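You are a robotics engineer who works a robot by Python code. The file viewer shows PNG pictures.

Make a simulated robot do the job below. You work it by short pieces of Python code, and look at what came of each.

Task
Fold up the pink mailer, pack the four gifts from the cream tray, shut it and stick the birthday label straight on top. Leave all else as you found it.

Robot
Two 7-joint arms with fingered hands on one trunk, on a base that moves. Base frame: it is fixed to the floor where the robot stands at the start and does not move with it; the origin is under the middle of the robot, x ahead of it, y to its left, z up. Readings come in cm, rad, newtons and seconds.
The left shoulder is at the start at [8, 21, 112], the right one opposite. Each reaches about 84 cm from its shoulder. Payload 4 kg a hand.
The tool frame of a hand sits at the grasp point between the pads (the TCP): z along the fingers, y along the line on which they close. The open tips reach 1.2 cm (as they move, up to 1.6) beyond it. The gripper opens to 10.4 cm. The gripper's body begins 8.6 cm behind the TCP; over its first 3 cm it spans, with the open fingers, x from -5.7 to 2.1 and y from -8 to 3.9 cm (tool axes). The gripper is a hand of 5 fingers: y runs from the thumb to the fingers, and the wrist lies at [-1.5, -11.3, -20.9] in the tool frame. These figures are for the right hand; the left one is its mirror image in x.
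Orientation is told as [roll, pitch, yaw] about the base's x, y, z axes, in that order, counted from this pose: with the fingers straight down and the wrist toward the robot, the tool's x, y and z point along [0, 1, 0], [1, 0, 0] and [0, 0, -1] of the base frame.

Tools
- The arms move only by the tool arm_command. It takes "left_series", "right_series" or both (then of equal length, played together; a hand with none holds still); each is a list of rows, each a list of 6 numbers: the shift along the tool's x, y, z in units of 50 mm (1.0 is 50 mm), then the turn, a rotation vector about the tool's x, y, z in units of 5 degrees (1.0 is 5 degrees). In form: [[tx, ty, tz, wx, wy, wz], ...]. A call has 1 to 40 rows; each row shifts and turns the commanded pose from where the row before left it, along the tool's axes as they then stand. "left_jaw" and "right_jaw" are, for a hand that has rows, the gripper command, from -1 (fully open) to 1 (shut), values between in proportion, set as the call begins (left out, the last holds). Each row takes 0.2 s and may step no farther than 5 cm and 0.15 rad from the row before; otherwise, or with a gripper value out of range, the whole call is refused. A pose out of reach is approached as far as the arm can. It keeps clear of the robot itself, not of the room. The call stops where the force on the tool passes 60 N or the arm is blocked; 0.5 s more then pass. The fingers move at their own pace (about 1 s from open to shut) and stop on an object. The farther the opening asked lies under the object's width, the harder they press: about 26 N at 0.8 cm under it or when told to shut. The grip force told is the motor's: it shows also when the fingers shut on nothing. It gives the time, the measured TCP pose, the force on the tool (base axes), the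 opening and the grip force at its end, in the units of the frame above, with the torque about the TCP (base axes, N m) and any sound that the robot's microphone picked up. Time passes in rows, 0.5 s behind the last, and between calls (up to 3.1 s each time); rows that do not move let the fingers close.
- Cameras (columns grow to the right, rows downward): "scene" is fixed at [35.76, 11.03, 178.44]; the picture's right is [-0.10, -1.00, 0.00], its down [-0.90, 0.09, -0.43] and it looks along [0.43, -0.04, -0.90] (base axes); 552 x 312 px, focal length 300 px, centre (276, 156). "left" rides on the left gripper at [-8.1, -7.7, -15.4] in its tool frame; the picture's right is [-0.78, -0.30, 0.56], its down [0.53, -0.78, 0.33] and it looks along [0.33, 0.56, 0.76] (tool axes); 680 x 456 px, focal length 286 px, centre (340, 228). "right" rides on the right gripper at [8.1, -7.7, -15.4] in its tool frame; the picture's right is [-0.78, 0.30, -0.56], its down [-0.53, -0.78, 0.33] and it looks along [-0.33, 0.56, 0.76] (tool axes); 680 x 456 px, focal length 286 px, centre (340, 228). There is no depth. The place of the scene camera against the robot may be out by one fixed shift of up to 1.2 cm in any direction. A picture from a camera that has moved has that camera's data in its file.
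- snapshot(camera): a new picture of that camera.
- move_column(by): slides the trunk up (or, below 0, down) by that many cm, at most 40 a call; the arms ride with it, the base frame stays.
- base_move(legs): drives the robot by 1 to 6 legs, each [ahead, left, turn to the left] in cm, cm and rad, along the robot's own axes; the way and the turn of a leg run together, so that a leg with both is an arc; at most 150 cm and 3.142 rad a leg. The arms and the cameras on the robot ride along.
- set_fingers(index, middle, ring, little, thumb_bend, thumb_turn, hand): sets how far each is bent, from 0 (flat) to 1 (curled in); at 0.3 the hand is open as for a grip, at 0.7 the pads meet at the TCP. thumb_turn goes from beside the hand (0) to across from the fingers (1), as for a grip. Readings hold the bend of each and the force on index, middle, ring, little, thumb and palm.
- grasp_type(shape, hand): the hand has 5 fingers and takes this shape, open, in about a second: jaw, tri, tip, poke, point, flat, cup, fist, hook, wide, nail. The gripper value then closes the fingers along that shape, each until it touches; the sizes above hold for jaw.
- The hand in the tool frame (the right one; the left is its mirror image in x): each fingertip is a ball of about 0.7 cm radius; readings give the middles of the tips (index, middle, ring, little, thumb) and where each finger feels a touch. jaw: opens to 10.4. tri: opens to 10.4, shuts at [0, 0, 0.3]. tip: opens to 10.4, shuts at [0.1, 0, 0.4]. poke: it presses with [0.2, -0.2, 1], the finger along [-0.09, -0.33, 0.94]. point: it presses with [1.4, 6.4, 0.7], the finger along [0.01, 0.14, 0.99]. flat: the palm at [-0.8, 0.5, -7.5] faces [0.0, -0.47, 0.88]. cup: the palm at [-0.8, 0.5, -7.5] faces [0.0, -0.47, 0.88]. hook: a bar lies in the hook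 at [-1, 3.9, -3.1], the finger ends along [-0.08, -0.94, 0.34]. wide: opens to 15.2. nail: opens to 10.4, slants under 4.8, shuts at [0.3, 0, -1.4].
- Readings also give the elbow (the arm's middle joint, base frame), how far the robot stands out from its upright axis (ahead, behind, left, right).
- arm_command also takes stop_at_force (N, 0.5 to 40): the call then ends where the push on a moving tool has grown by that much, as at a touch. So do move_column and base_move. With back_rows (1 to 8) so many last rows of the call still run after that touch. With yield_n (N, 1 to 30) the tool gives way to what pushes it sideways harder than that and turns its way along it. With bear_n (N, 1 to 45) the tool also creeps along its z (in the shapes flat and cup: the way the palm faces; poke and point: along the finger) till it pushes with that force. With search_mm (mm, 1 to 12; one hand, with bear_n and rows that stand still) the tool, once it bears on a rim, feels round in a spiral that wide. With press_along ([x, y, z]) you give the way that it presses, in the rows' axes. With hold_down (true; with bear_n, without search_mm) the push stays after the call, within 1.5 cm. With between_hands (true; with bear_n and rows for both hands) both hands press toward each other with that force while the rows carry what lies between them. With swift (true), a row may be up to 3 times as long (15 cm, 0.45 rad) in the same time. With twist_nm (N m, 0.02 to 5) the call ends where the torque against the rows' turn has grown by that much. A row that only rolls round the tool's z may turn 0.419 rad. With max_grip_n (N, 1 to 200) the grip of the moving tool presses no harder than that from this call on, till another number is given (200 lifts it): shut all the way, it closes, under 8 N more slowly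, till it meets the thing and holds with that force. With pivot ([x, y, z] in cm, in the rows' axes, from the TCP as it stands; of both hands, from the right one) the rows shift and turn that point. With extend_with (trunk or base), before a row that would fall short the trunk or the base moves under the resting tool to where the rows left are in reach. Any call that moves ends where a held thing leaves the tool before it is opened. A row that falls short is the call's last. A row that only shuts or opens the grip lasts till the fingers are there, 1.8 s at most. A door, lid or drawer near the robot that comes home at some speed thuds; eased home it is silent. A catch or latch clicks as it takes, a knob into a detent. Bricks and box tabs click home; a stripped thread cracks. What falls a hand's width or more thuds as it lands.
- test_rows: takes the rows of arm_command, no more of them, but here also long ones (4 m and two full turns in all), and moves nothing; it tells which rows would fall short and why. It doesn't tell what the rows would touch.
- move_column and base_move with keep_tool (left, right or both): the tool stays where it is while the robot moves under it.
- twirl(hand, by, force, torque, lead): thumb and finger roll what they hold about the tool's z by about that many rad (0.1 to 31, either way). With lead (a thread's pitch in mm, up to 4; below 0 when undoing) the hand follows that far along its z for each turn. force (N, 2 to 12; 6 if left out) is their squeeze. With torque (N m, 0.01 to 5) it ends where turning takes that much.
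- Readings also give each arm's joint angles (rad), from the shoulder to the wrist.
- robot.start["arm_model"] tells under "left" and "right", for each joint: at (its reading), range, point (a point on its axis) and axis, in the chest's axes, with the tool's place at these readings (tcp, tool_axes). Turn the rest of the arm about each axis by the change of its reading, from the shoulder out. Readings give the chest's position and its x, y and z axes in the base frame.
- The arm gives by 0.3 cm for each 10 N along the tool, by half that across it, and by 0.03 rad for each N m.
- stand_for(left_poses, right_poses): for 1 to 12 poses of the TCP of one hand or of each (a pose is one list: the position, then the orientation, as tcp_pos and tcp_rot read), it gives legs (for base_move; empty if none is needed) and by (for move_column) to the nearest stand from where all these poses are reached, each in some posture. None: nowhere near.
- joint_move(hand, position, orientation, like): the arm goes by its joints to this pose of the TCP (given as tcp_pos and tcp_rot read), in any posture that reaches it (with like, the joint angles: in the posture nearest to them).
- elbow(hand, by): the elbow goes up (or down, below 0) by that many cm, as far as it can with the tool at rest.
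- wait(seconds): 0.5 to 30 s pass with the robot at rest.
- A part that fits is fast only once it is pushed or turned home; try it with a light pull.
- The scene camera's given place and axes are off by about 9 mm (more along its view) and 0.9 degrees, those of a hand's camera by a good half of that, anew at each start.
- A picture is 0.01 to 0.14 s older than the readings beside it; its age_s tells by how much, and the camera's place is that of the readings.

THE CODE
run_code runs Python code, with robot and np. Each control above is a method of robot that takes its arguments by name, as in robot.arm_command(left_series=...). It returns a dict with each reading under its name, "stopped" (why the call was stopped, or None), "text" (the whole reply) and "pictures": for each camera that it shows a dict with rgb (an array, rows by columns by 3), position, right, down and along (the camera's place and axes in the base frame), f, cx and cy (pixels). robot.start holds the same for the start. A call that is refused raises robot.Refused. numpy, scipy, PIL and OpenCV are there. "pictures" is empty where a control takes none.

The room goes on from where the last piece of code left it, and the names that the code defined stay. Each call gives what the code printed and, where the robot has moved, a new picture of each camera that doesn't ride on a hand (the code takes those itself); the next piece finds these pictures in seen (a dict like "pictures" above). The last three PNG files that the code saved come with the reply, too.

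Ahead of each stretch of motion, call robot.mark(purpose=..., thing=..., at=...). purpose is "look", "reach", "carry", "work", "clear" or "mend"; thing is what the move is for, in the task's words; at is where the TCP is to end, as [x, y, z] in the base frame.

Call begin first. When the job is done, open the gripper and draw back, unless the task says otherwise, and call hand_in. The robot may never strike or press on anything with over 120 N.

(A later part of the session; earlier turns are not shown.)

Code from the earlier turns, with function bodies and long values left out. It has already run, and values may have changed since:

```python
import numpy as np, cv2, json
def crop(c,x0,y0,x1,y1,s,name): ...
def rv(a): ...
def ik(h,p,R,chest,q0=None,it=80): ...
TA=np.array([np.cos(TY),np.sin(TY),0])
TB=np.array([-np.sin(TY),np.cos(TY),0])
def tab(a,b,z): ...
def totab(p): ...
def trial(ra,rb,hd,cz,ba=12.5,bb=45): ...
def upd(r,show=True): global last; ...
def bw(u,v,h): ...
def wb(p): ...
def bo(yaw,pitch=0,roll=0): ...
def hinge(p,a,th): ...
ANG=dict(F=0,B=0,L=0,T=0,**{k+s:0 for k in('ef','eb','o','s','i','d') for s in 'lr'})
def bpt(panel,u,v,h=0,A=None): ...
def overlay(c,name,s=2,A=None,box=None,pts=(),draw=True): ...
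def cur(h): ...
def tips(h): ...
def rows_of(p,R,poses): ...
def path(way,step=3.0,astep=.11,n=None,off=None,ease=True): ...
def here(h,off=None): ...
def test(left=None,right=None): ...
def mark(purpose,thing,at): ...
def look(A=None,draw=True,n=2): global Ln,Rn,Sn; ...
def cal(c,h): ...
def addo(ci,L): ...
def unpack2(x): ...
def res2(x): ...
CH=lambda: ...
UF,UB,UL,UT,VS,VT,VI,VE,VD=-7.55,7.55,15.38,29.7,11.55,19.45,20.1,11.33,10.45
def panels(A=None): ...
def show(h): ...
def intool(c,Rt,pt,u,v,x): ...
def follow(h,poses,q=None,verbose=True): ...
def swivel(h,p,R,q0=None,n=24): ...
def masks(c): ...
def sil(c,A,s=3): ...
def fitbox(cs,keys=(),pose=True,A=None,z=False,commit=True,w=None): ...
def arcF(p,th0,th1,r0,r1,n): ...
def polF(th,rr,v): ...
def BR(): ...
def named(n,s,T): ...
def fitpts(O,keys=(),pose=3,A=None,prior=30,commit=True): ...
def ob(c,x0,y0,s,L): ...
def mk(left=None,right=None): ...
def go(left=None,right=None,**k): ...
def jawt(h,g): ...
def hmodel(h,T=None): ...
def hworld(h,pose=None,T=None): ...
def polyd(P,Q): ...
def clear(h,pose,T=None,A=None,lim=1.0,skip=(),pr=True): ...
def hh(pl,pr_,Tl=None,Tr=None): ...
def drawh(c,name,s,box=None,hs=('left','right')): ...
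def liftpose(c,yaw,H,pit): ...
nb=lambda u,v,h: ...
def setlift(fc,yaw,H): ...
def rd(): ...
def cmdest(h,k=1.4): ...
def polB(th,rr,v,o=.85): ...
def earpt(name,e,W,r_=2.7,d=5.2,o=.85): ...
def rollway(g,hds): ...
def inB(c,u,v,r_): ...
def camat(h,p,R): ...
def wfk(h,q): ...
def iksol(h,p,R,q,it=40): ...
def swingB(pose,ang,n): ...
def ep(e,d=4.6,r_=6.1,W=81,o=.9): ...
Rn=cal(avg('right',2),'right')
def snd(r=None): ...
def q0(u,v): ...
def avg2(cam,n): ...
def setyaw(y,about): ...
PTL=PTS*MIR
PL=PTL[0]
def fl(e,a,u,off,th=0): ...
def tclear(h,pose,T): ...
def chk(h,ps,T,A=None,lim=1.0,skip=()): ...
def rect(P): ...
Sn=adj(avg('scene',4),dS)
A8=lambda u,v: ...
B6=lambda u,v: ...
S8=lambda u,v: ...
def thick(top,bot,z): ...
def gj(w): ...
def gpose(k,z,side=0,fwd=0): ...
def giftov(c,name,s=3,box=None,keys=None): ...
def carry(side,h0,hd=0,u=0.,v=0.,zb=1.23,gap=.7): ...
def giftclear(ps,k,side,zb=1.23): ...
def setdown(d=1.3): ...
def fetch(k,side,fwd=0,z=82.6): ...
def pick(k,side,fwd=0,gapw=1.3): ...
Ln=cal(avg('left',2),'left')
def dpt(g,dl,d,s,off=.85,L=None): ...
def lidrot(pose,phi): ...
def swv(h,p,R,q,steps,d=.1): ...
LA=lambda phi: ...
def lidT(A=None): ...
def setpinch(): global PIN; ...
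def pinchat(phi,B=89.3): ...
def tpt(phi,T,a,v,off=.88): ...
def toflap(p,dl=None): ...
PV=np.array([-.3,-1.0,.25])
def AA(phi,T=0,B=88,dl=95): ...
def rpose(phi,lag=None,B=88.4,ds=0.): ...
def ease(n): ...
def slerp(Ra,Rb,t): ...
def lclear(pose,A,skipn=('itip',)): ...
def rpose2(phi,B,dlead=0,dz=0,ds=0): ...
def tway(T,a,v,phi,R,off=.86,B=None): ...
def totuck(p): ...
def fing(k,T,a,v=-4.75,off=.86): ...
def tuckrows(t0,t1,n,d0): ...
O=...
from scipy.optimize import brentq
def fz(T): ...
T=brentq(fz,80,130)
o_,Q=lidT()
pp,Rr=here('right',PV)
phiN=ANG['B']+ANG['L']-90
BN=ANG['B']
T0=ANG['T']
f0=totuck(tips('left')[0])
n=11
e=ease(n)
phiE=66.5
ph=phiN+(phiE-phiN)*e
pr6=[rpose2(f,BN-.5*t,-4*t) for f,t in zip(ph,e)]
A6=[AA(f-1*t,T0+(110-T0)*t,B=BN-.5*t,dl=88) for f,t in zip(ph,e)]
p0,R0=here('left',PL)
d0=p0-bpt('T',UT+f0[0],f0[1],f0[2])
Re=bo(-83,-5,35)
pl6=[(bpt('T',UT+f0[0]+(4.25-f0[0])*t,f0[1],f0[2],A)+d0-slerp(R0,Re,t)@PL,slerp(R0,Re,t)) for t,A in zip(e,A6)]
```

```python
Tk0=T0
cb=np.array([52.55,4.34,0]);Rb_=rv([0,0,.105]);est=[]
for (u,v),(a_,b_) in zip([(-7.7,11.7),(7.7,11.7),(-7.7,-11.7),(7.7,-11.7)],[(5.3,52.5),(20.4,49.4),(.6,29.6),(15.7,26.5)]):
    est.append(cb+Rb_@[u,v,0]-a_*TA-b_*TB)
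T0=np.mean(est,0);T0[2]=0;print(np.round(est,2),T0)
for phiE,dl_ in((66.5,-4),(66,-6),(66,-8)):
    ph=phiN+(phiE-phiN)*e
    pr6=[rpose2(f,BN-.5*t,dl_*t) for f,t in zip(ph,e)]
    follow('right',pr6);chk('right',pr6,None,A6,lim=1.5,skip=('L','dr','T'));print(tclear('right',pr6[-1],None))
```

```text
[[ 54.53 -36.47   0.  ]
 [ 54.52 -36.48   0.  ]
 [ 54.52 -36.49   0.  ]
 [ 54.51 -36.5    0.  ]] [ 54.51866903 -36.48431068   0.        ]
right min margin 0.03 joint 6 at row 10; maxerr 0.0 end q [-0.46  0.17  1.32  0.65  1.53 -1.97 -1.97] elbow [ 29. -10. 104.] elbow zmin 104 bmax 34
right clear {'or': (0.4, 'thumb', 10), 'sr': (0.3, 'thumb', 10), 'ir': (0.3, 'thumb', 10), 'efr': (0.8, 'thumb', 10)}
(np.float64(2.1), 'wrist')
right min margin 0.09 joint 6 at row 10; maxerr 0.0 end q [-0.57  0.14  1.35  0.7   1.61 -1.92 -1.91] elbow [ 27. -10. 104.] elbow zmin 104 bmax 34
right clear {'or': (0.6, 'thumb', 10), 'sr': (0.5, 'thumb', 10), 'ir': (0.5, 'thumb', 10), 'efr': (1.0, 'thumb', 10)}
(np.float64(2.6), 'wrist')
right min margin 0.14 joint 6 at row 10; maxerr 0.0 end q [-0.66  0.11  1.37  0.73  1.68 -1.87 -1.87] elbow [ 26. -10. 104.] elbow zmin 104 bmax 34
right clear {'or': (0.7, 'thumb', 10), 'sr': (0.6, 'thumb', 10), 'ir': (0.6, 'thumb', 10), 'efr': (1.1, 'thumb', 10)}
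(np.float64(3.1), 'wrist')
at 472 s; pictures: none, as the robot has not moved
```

```python
ph=phiN+(66-phiN)*e
pr6=[rpose2(f,BN-.5*t,-6*t) for f,t in zip(ph,e)]
A6=[AA(f-1.5*t,Tk0+(109-Tk0)*t,B=BN-.5*t,dl=88) for f,t in zip(ph,e)]
pl6=[(bpt('T',UT+f0[0]+(4.3-f0[0])*t,f0[1],f0[2],A)+d0-slerp(R0,Re,t)@PL,slerp(R0,Re,t)) for t,A in zip(e,A6)]
print(robot.test_rows(**mk(pl6,pr6))['text'][:30])
mark('work','lid of the pink mailer',pr6[-1][0])
r=go(left=pl6,right=pr6,stop_at_force=12); snd()
ANG.update(A6[-1])
look()
```

```text
every row is in reach
left fin
t 474.8 stopped: None
left pos [47.86, 5.5, 88.21] rot [0.614, -0.085, -1.369] F [-2.8, -0.5, 0.9] T [0.05, 0.03, -0.17] w 9.62 ff [2.5, 0.0, 0.2, 0.0, 0.0, 0.1]
   q [0.105, -0.586, -0.543, 1.862, 0.255, -0.52, -1.492] elbow [7.48, 27.66, 109.58] chest [17.54, 7.58, 133.71]
   touch [[-1.02, 7.09, 0.4], None, None, None, None]
   box [-6.94  1.45  9.98] miss [-0.19  0.11 -0.19] 0.006
right pos [54.38, -2.37, 90.74] rot [1.138, -1.139, 0.09] F [-0.6, 0.8, 6.2] T [-0.04, -0.17, 0.01] w 0.01 ff [8.1, 12.1, 3.0, 0.0, 16.6, 0.1]
   q [-0.648, 0.105, 1.347, 0.737, 1.703, -1.888, -1.897] elbow [26.42, -10.23, 103.8] chest [17.54, 7.58, 133.71]
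   touch [[0.16, -0.34, 0.29], [-1.14, -0.42, 0.43], [-2.74, -0.43, -0.03], None, [0.05, -1.18, 0.34]]
   box [-1.03 -6.88 12.51] miss [0.02 0.14 0.28] 0.003
  SOUND: []
at 475 s; pictures: scene, a.png, b.png, c.png
```

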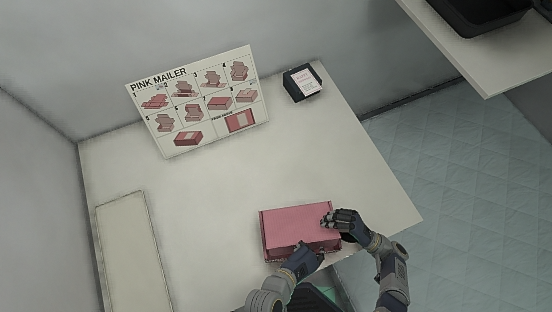

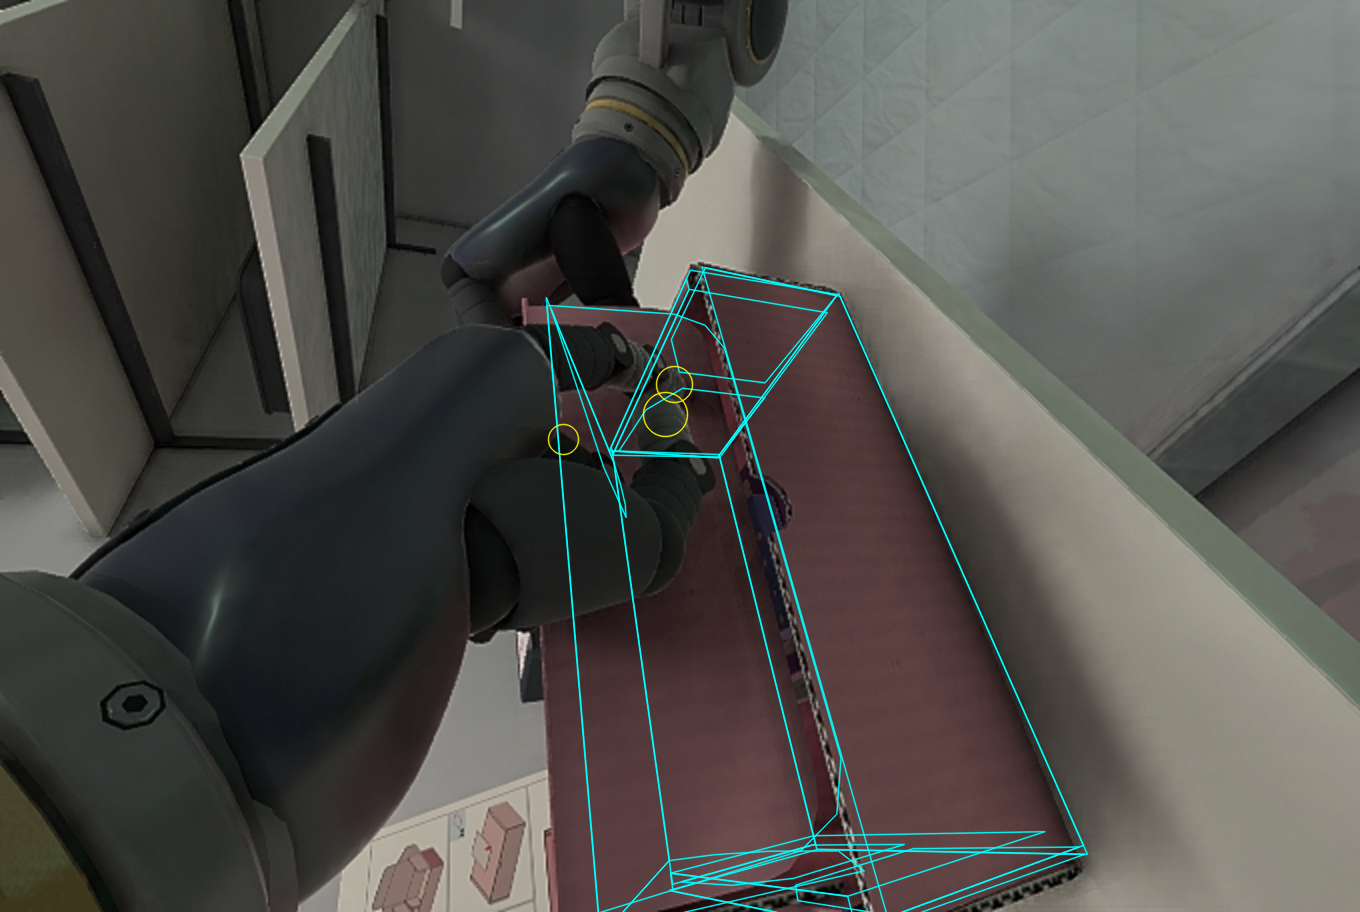

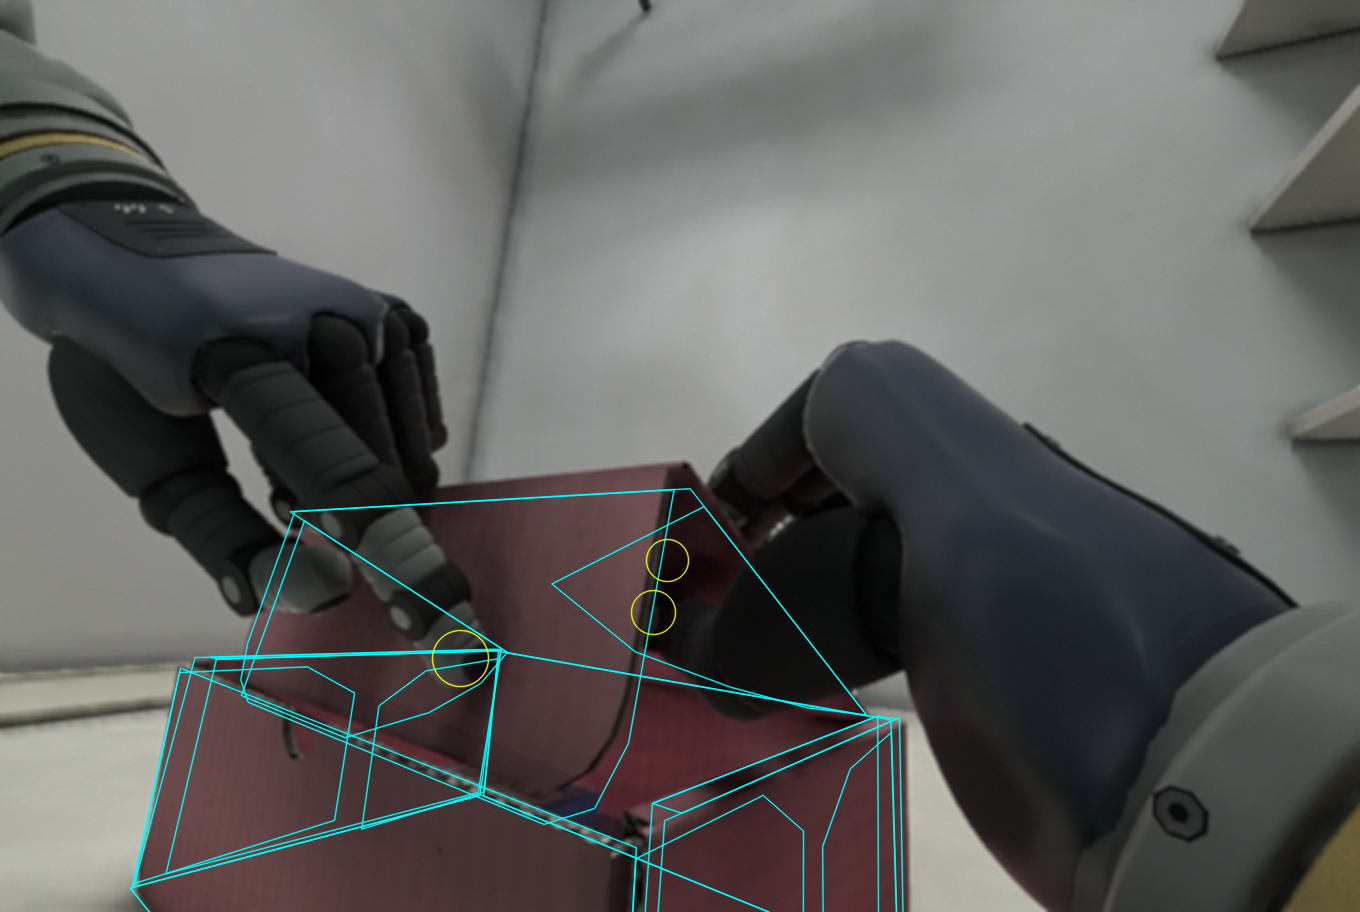

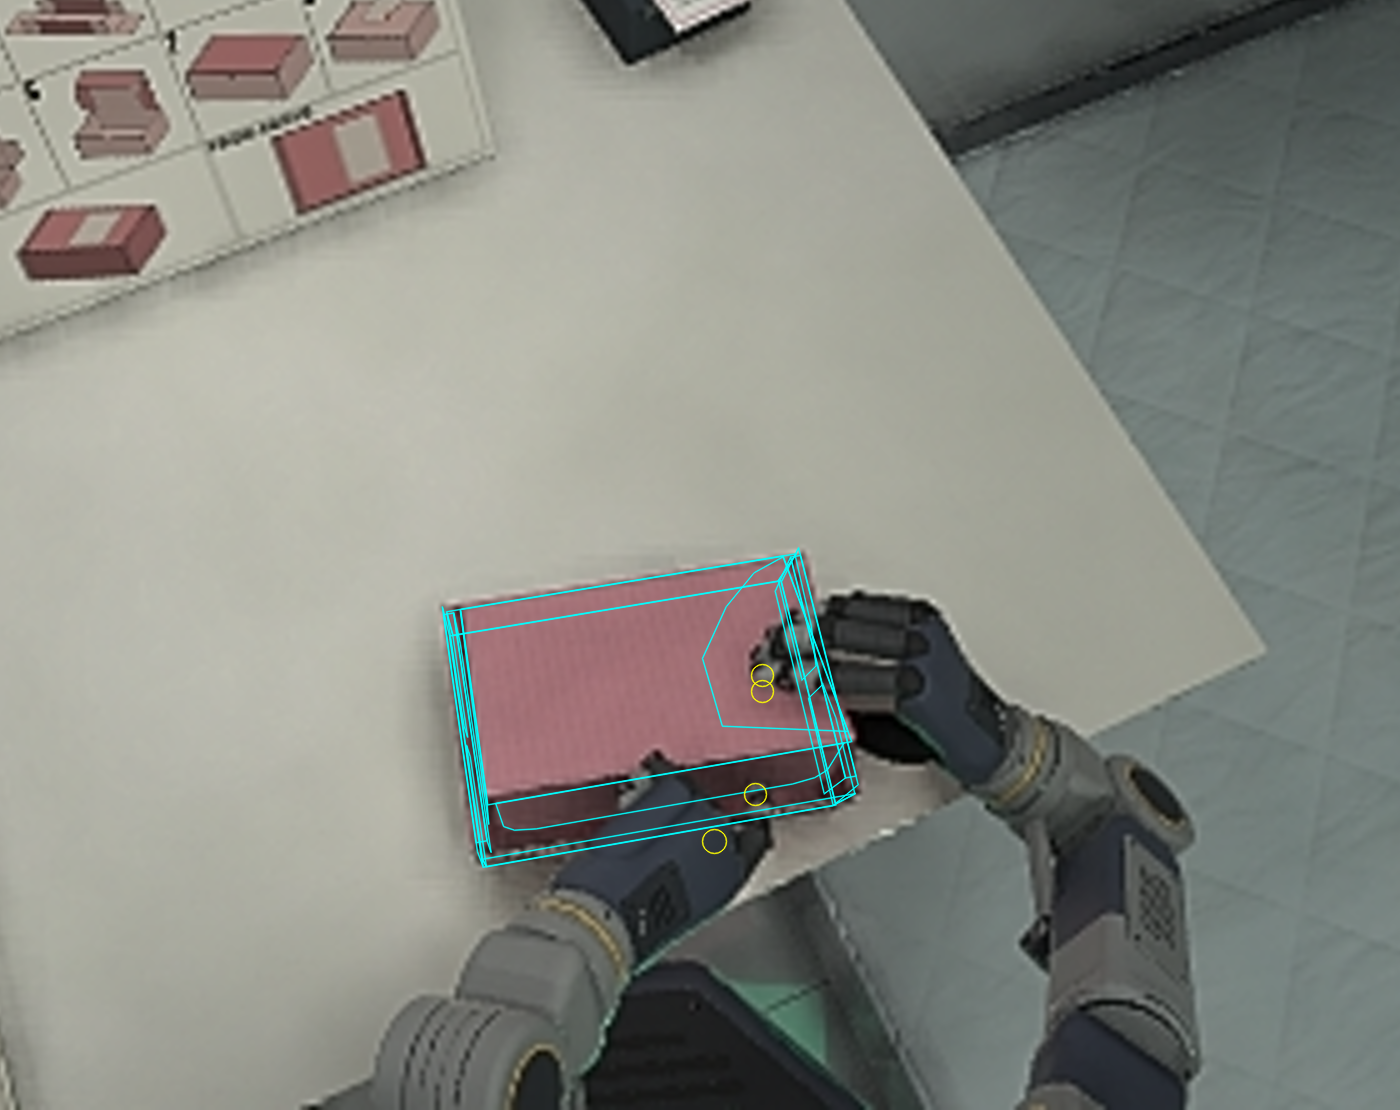

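```python
crop(Rn,50,220,270,456,5,'a.png'); crop(Rn,250,220,480,456,5,'b.png'); crop(Ln,240,120,580,456,3.5,'c.png')
```

```text
at 475 s; pictures: a.png, b.png, c.png
```

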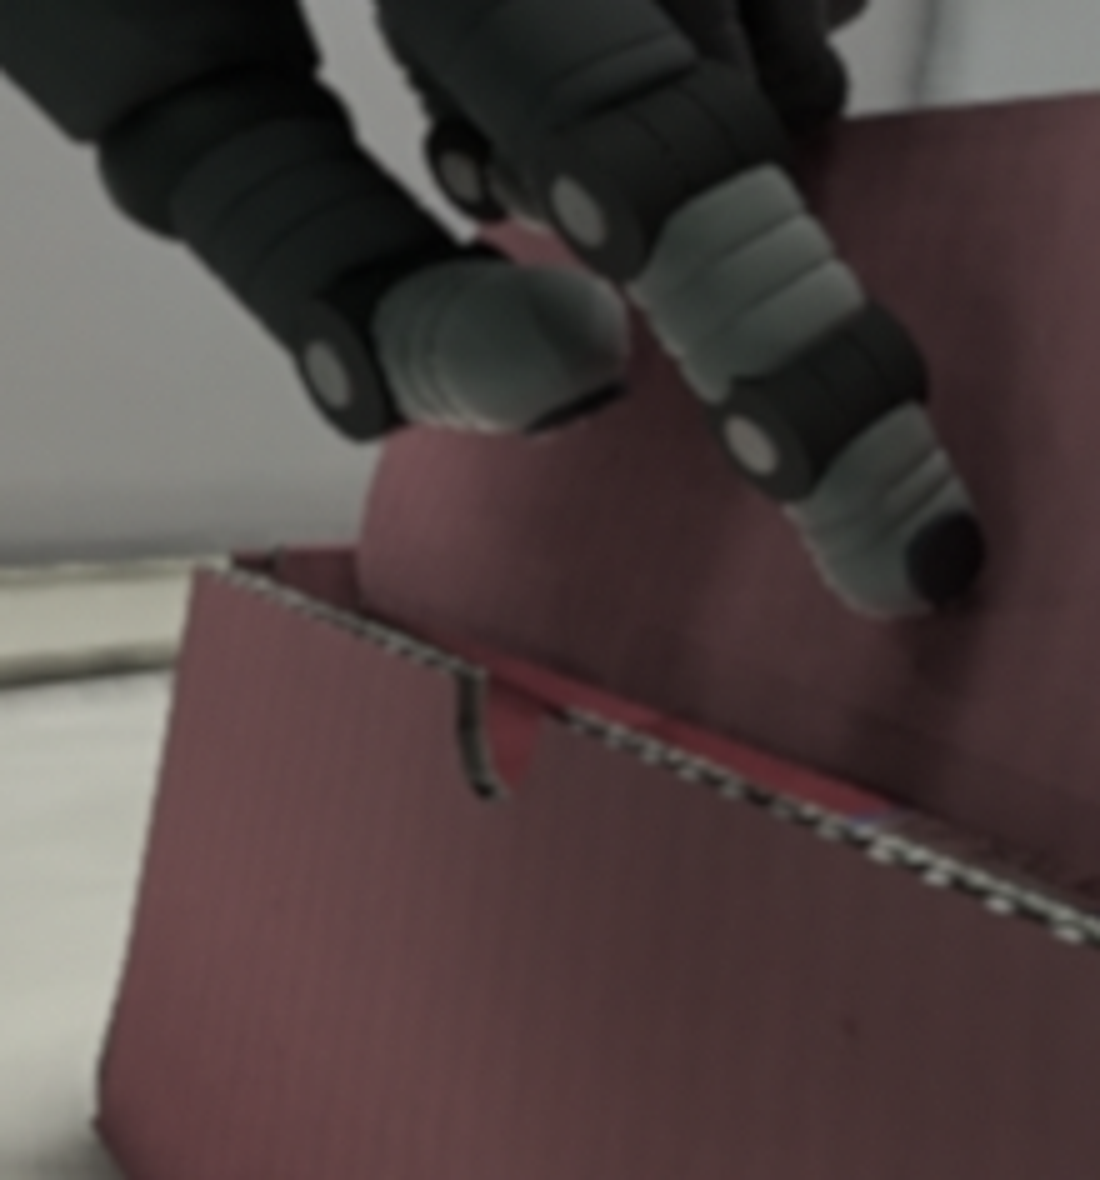

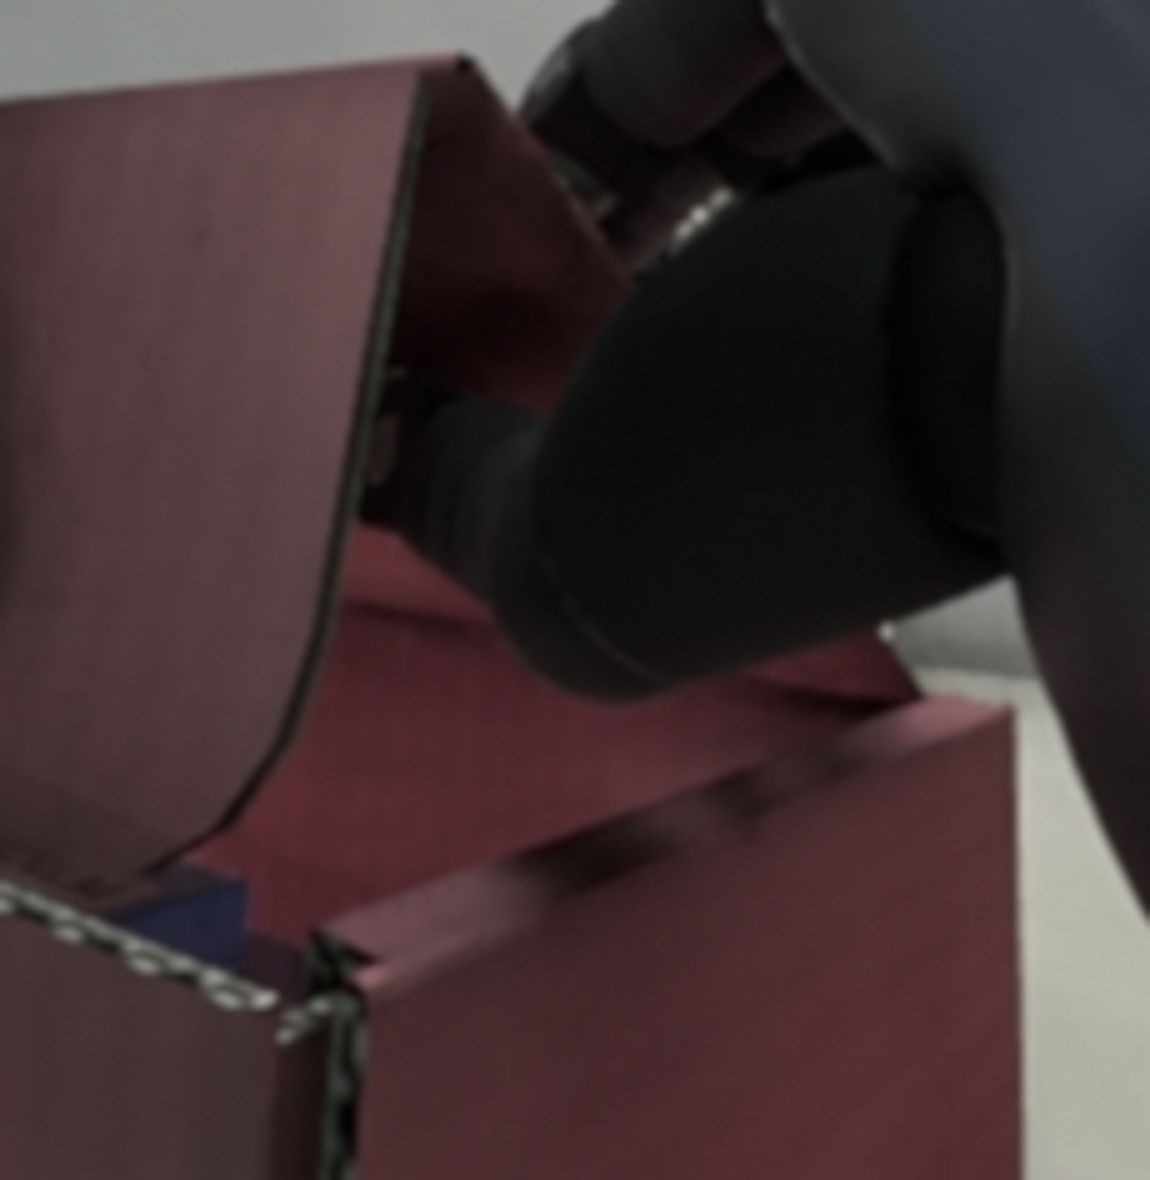

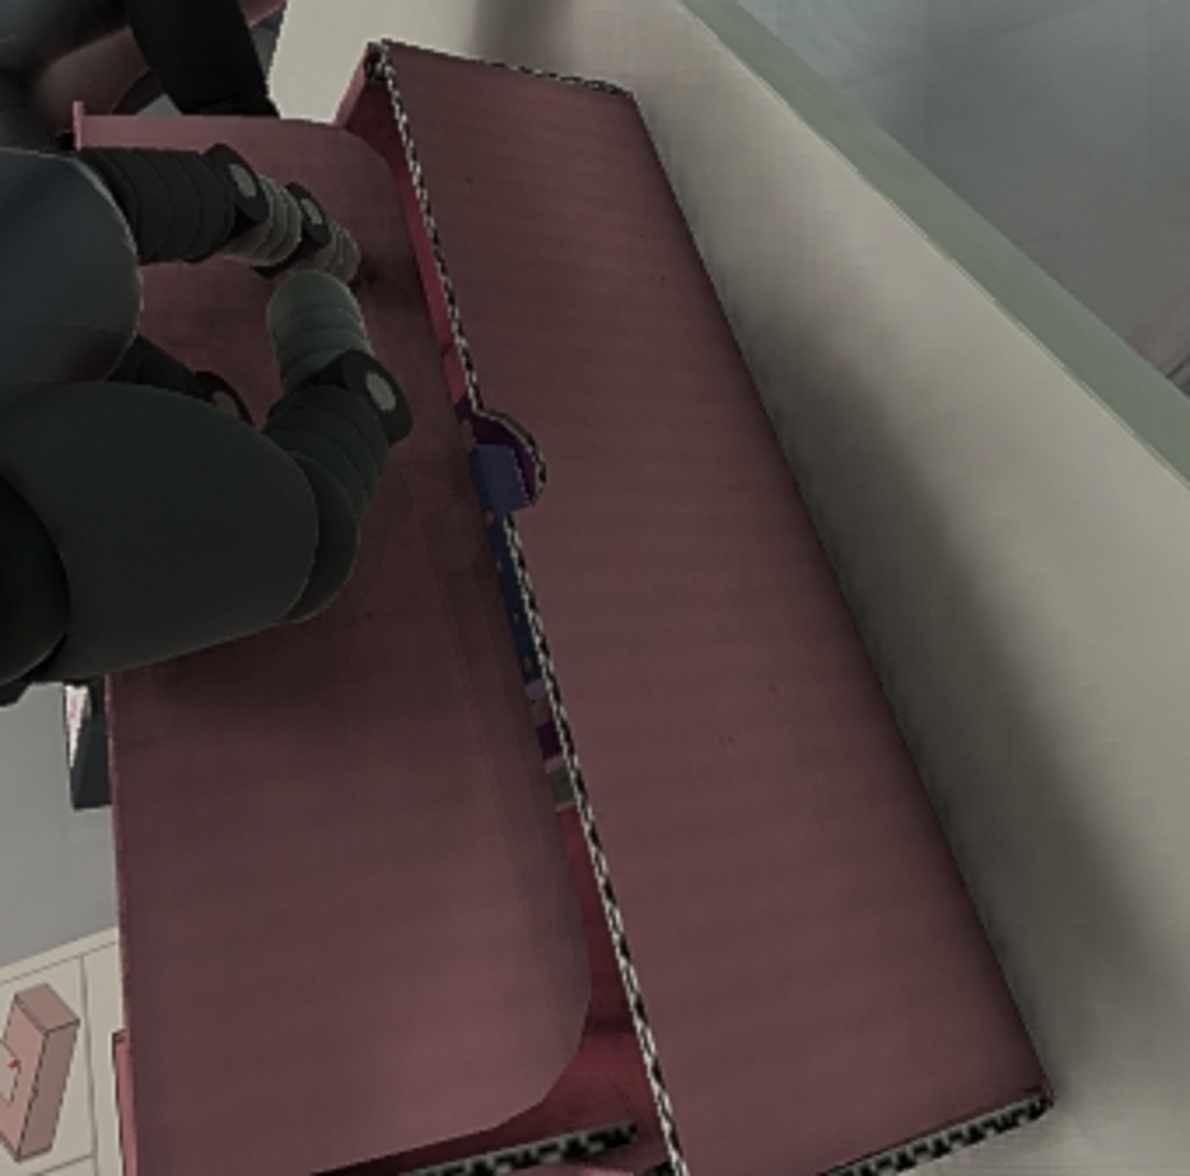

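```python
O=ob(Sn,170,90,5,[('tb',1,441,606),('tb',-1,803,550)])+ob(Rn,50,220,5,[('fw',1,202,568),('tf',1,232,555),('fn',1,470,678),('fn',-1,555,712),('sf',1,98,1120)])+ob(Rn,250,220,5,[('tuck',-1,465,64),('notch',-1,918,697),('tb',-1,1012,708),('tf',-1,368,985),('sif',-1,316,935)])+ob(Ln,240,120,3.5,[('fw',-1,384,42),('sf',1,1052,1100),('sf',-1,632,94),('dA',1,636,1130),('fn',-1,476,412),('fn',1,507,515),('tuck',-1,79,103)])
a=fitpts(O,keys=('B','L','dl','F'),pose=3)
o_,Q=lidT(); print('pinch',Q.T@(here('right',PV)[0]-o_)-[UL,0,0],'in lid',np.array([Q.T@(p-o_)-[UL,0,0] for p in tips('right')]).round(2))
Tk=brentq(fz,80,130); ANG['T']=Tk; print('T',Tk,'finger',totuck(tips('left')[0]),wb(tips('left')[0]),'tip',wb(bpt('T',37,0)),'wall top',wb(bpt('F',-15.11,0)))
clear('right',None,None,None,2,('L','dr'));print(tclear('right',None,None))
overlay(Ln,'a.png');overlay(Rn,'b.png')
```

```text
rms cm 0.19 c [54.82  4.63 78.23] yaw 0.056 tilt deg [0. 0.] {'B': '94+-2', 'L': '56+-2', 'dl': '88+-1', 'F': '87+-1'}
  worst [('sf', 1, np.float64(0.57)), ('fn', -1, np.float64(0.4)), ('tf', 1, np.float64(0.4)), ('fn', 1, np.float64(0.33))]
pinch [ 8.6399659  -6.86242674  0.65879015] in lid [[ 9.24 -6.63 -0.47]
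 [ 7.84 -7.06 -0.37]
 [ 6.61 -8.07 -0.5 ]
 [ 5.74 -9.78 -0.72]
 [ 9.01 -6.74  1.27]]
T 111.27315276815152 finger [ 5.21 -5.3  -0.84] [-7.09644503 -5.30277649  9.74338576] tip [-6.55113083 -0.          7.55729693] wall top [-7.9620205  -0.          7.54876408]
right [('T', 'thumb', np.float64(0.8)), ('efr', 'thumb', np.float64(1.3)), ('or', 'thumb', np.float64(0.8)), ('sr', 'thumb', np.float64(0.8)), ('ir', 'thumb', np.float64(0.8)), ('table', 'wrist', np.float64(0.7))]
(np.float64(2.8), 'wrist')
at 475 s; pictures: a.png, b.png
```

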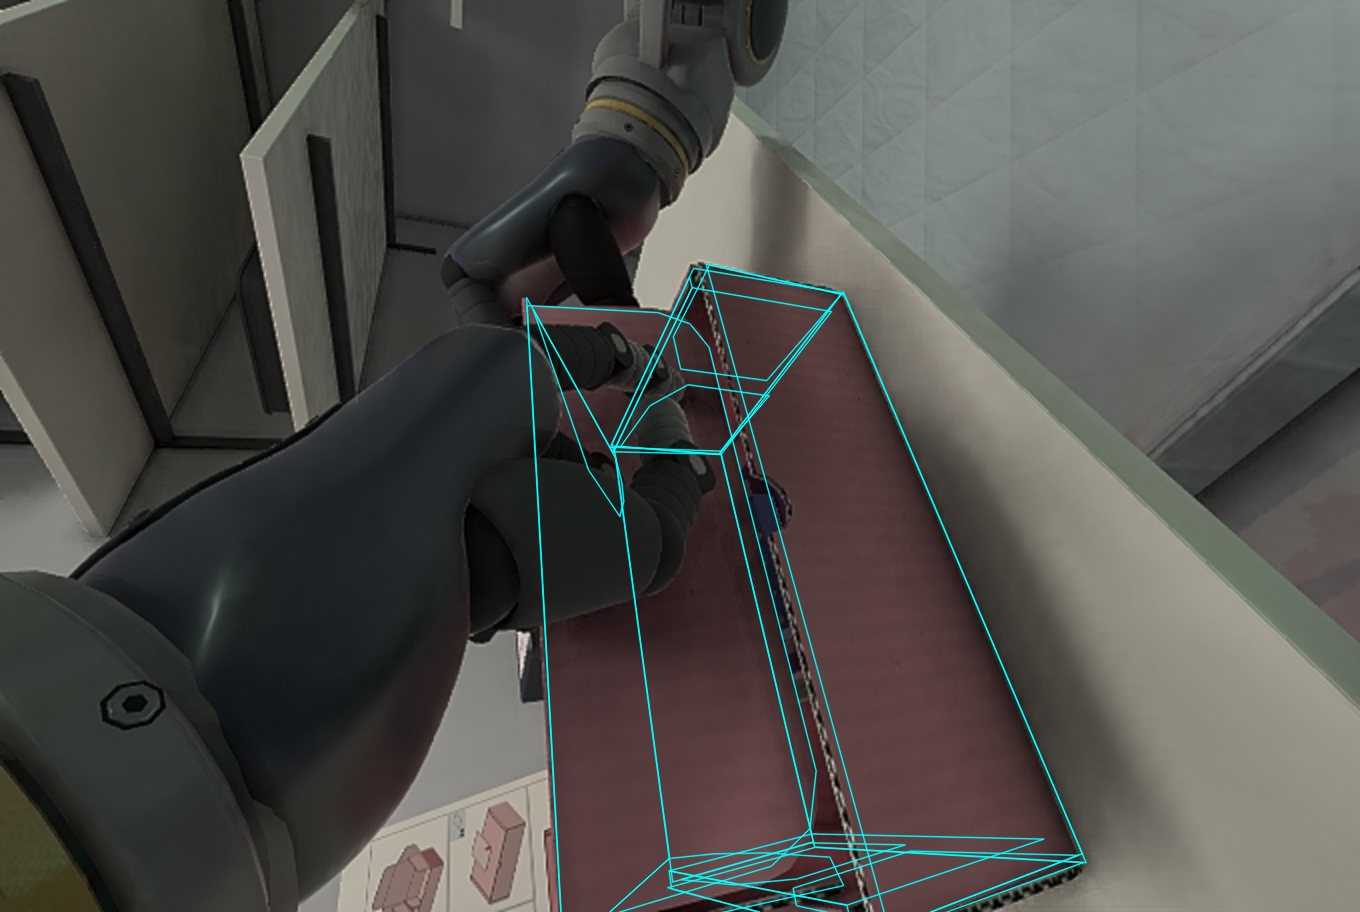

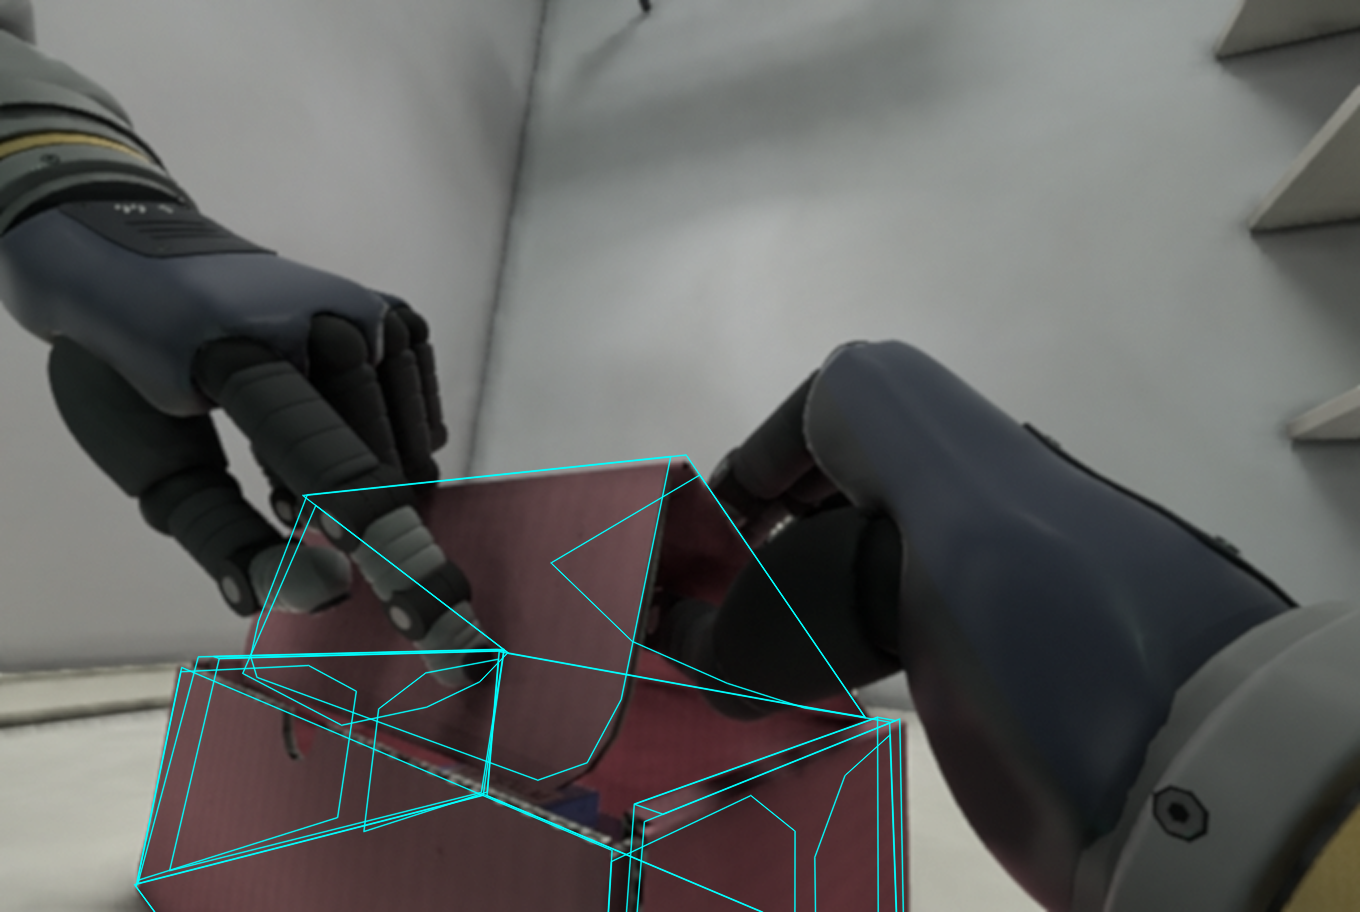

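```python
o_,Q=lidT(); pp,Rr=here('right',PV); PINP=Q.T@(pp-o_); phiN=ANG['B']+ANG['L']-90; BN=ANG['B']; RHN=Rr.copy()
n=5; e=ease(n)
pr7=[rpose2(phiN+5*t,BN,-3.5*t) for t in e]
p0,R0=here('left',PL); tb=wb(tips('left')[0]); dd=bw(-7.25,tb[1],8.75)-tips('left')[0]
pl7=[(p0+dd*t-R0@PL,R0) for t in e]
A7=AA(phiN+5,108,B=BN,dl=88)
follow('right',pr7);chk('right',pr7,None,A7,lim=1.5,skip=('L','dr'));chk('left',pl7[-1:],PTL,A7,lim=1.5);print(robot.test_rows(**mk(pl7,pr7))['text'][:30])
mark('work','lid of the pink mailer',pr7[-1][0])
r=go(left=pl7,right=pr7,stop_at_force=8); snd()
ANG.update(A7)
look(draw=False)
```

```text
right min margin 0.05 joint 6 at row 4; maxerr 0.0 end q [-0.47  0.16  1.31  0.65  1.56 -1.96 -1.96] elbow [ 28. -10. 104.] elbow zmin 104 bmax 34
right clear {'T': (1.0, 'thumb', 1), 'efr': (0.5, 'thumb', 4), 'or': (0.1, 'thumb', 4), 'sr': (-0.0, 'thumb', 4), 'ir': (-0.0, 'thumb', 4)}
left clear {'F': (0.7, 'itip', 0), 'L': (0.8, 'rf', 0), 'T': (-0.1, 'itip', 0)}
every row is in reach
left fin
t 476.3 stopped: None
left pos [47.7, 5.53, 87.3] rot [0.61, -0.087, -1.369] F [-2.8, 0.3, 0.5] T [-0.03, 0.03, -0.23] w 0.0 ff [3.2, 0.0, 0.0, 0.1, 0.1, 0.1]
   q [0.084, -0.583, -0.527, 1.833, 0.274, -0.487, -1.499] elbow [7.78, 28.16, 109.58] chest [17.59, 7.57, 133.67]
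   touch [[-0.96, 6.75, 0.59], None, None, None, None]
   box [-7.06  1.3   9.07] miss [-0.01  0.04  0.08] 0.004
right pos [53.94, -2.36, 90.09] rot [1.145, -1.167, 0.091] F [0.9, 0.6, 2.9] T [0.03, -0.11, 0.05] w 0.01 ff [10.2, 9.2, 3.4, 0.0, 18.9, 0.0]
   q [-0.478, 0.155, 1.309, 0.656, 1.566, -1.963, -1.96] elbow [28.1, -10.0, 103.93] chest [17.59, 7.57, 133.67]
   touch [[0.52, -0.46, 0.31], [-1.23, -0.3, 0.36], [-2.66, -0.35, -0.14], None, [-0.12, -1.28, 0.38]]
   box [-1.27 -6.93 11.86] miss [-0.13  0.03  0.05] 0.008
  SOUND: []
at 476 s; pictures: scene, a.png, b.png, c.png
```

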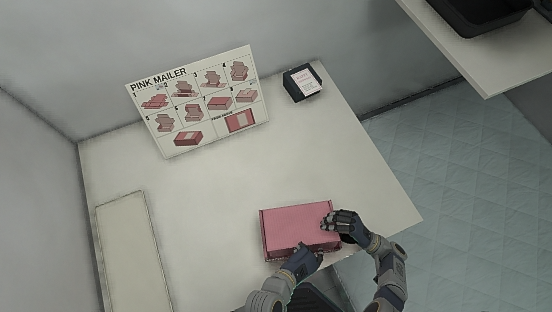

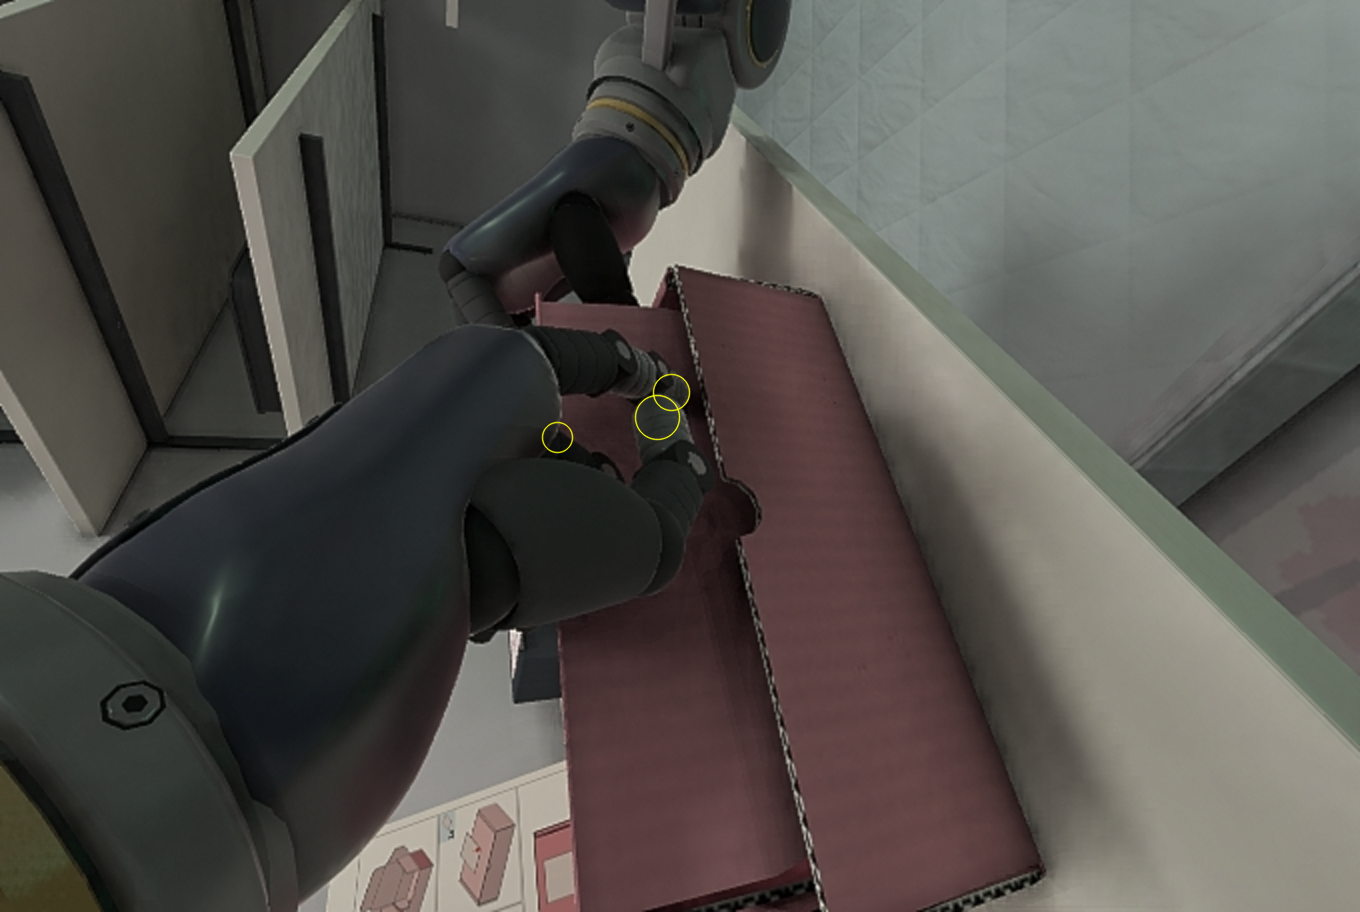

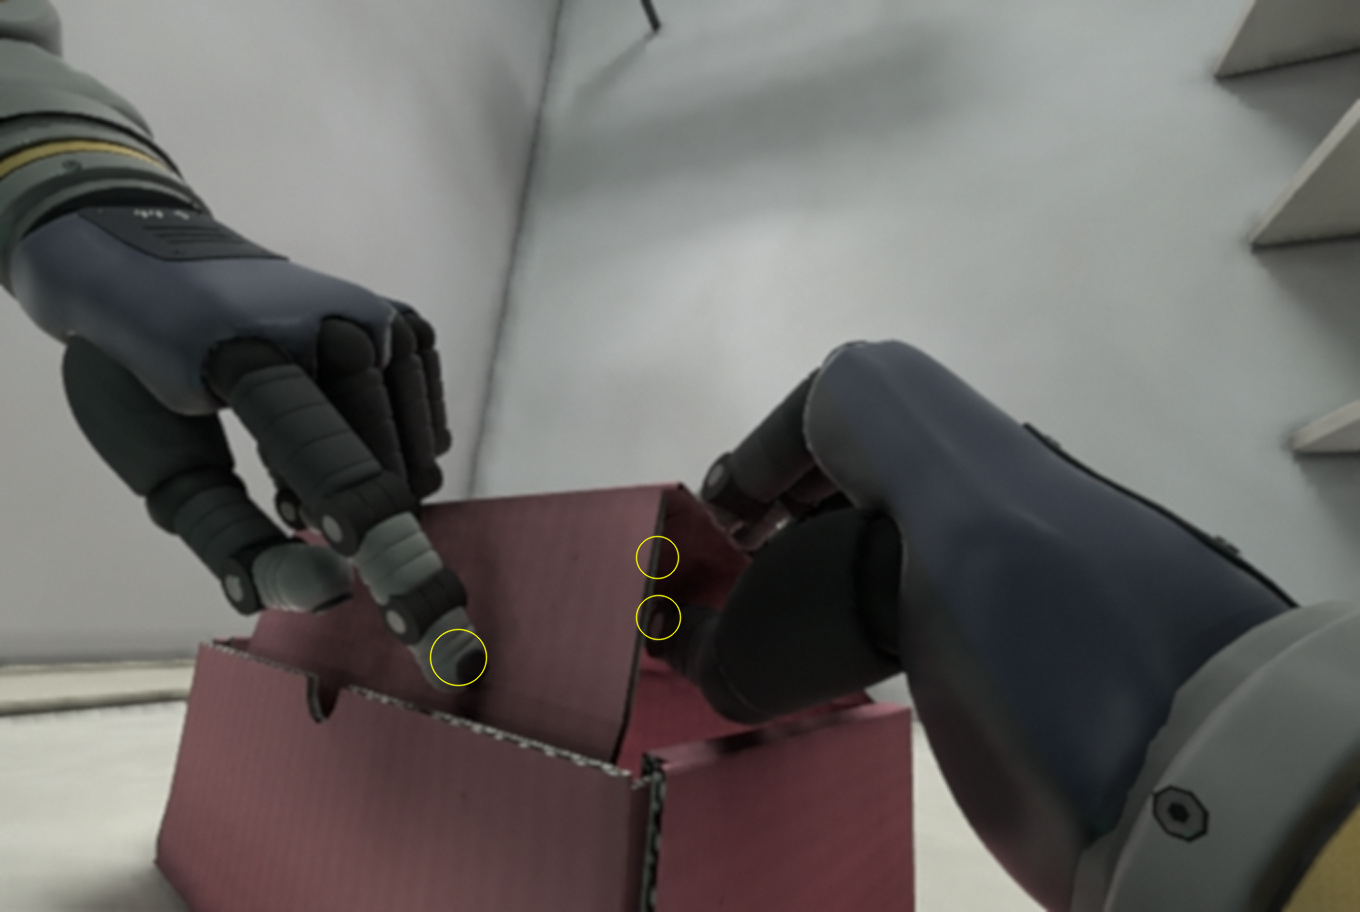

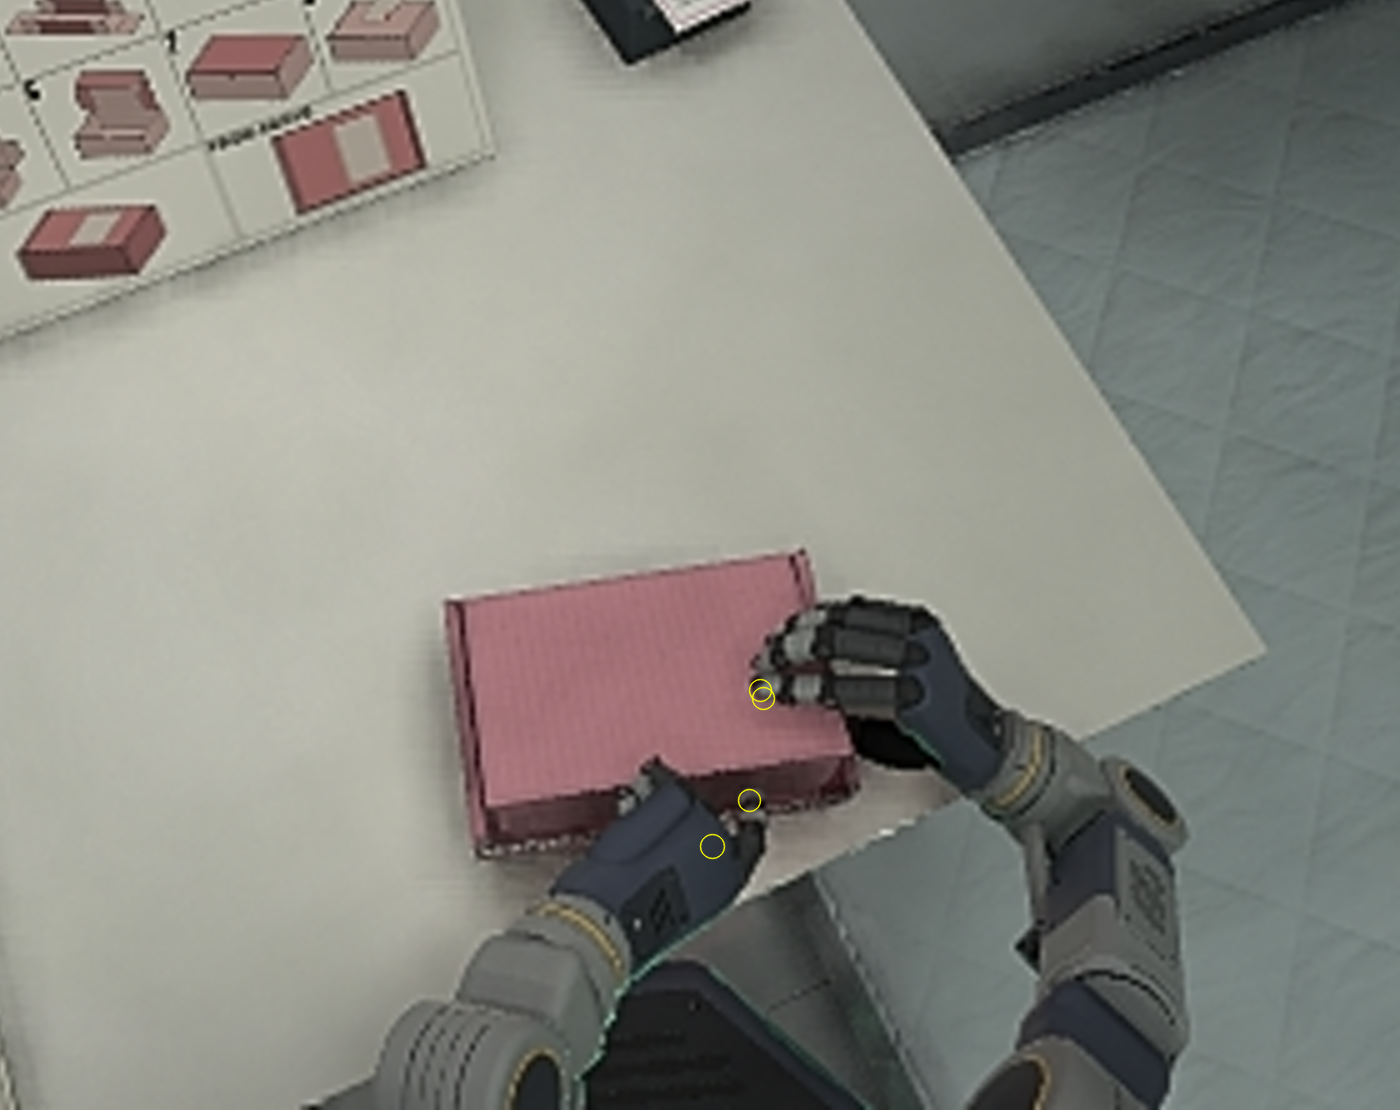

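```python
O=ob(Sn,170,90,5,[('tb',1,445,601),('tb',-1,804,551),('fw',1,478,856),('tuck',1,486,807)])+ob(Rn,0,0,2,[('fw',1,201,645),('sf',1,156,862),('fn',1,312,676),('fn',-1,343,688),('tuck',-1,682,486),('tb',-1,911,708),('tf',-1,665,766)])+ob(Ln,0,0,2,[('fw',-1,677,268),('sf',1,1043,872),('sf',-1,819,296),('fn',-1,722,478),('fn',1,738,539),('tuck',-1,539,294)])
a=fitpts(O,keys=('B','L','F'),pose=3)
Tk=brentq(fz,80,130); ANG['T']=Tk; print('T',Tk,'finger',totuck(tips('left')[0]),wb(tips('left')[0]),'tip',wb(bpt('T',37,0)),'wall top',wb(bpt('F',-15.11,0)))
p0,R0=here('left',PL); t0=wb(p0); Rt=bo(-80,-8,22)
pe=bpt('L',UL+12.4,-1.5,-.78)
way=[(p0,R0),(bw(t0[0]-1.0,t0[1],t0[2]+.4),R0),(bw(t0[0]-1.4,-4.4,12),slerp(R0,Rt,.2)),(bw(-7.4,-3,15.6),slerp(R0,Rt,.6)),(bw(-5,-1.8,15.7),Rt),(pe,Rt)]
pl8=path(way,step=1.3,off=PL); print(len(pl8),wb(pe))
A8=dict(ANG,T=100); chk('left',pl8[2:-2],PTL,A8,lim=1.5); follow('left',pl8); print(min(hh(a,cur('right'),PTL,None) for a in pl8)); print(robot.test_rows(**mk(pl8))['text'][:30])
```

```text
rms cm 0.14 c [54.98  4.56 78.23] yaw 0.050 tilt deg [0. 0.] {'B': '94+-1', 'L': '64+-2', 'F': '86+-1'}
  worst [('sf', 1, np.float64(0.41)), ('tb', -1, np.float64(0.31)), ('sf', 1, np.float64(0.3)), ('fn', -1, np.float64(0.27))]
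T 108.05925857765611 finger [ 4.49 -5.   -0.84] [-7.35791412 -4.99707812  8.75495994] tip [-6.71418731  0.          5.89800606] wall top [-8.01558684 -0.          7.54564967]
14 [-4.13936161 -1.5        13.18444043]
left clear {'T': (1.1, 'itip', 0)}
left min margin 0.48 joint 4 at row 7; maxerr 0.0 end q [ 0.16 -0.41 -0.38  1.96  0.52 -0.99 -1.46] elbow [ 12.  27. 107.] elbow zmin 107 bmax 76
(np.float64(4.2), 'itip', 'itip')
every row is in reach
left fin
at 476 s; pictures: scene
```

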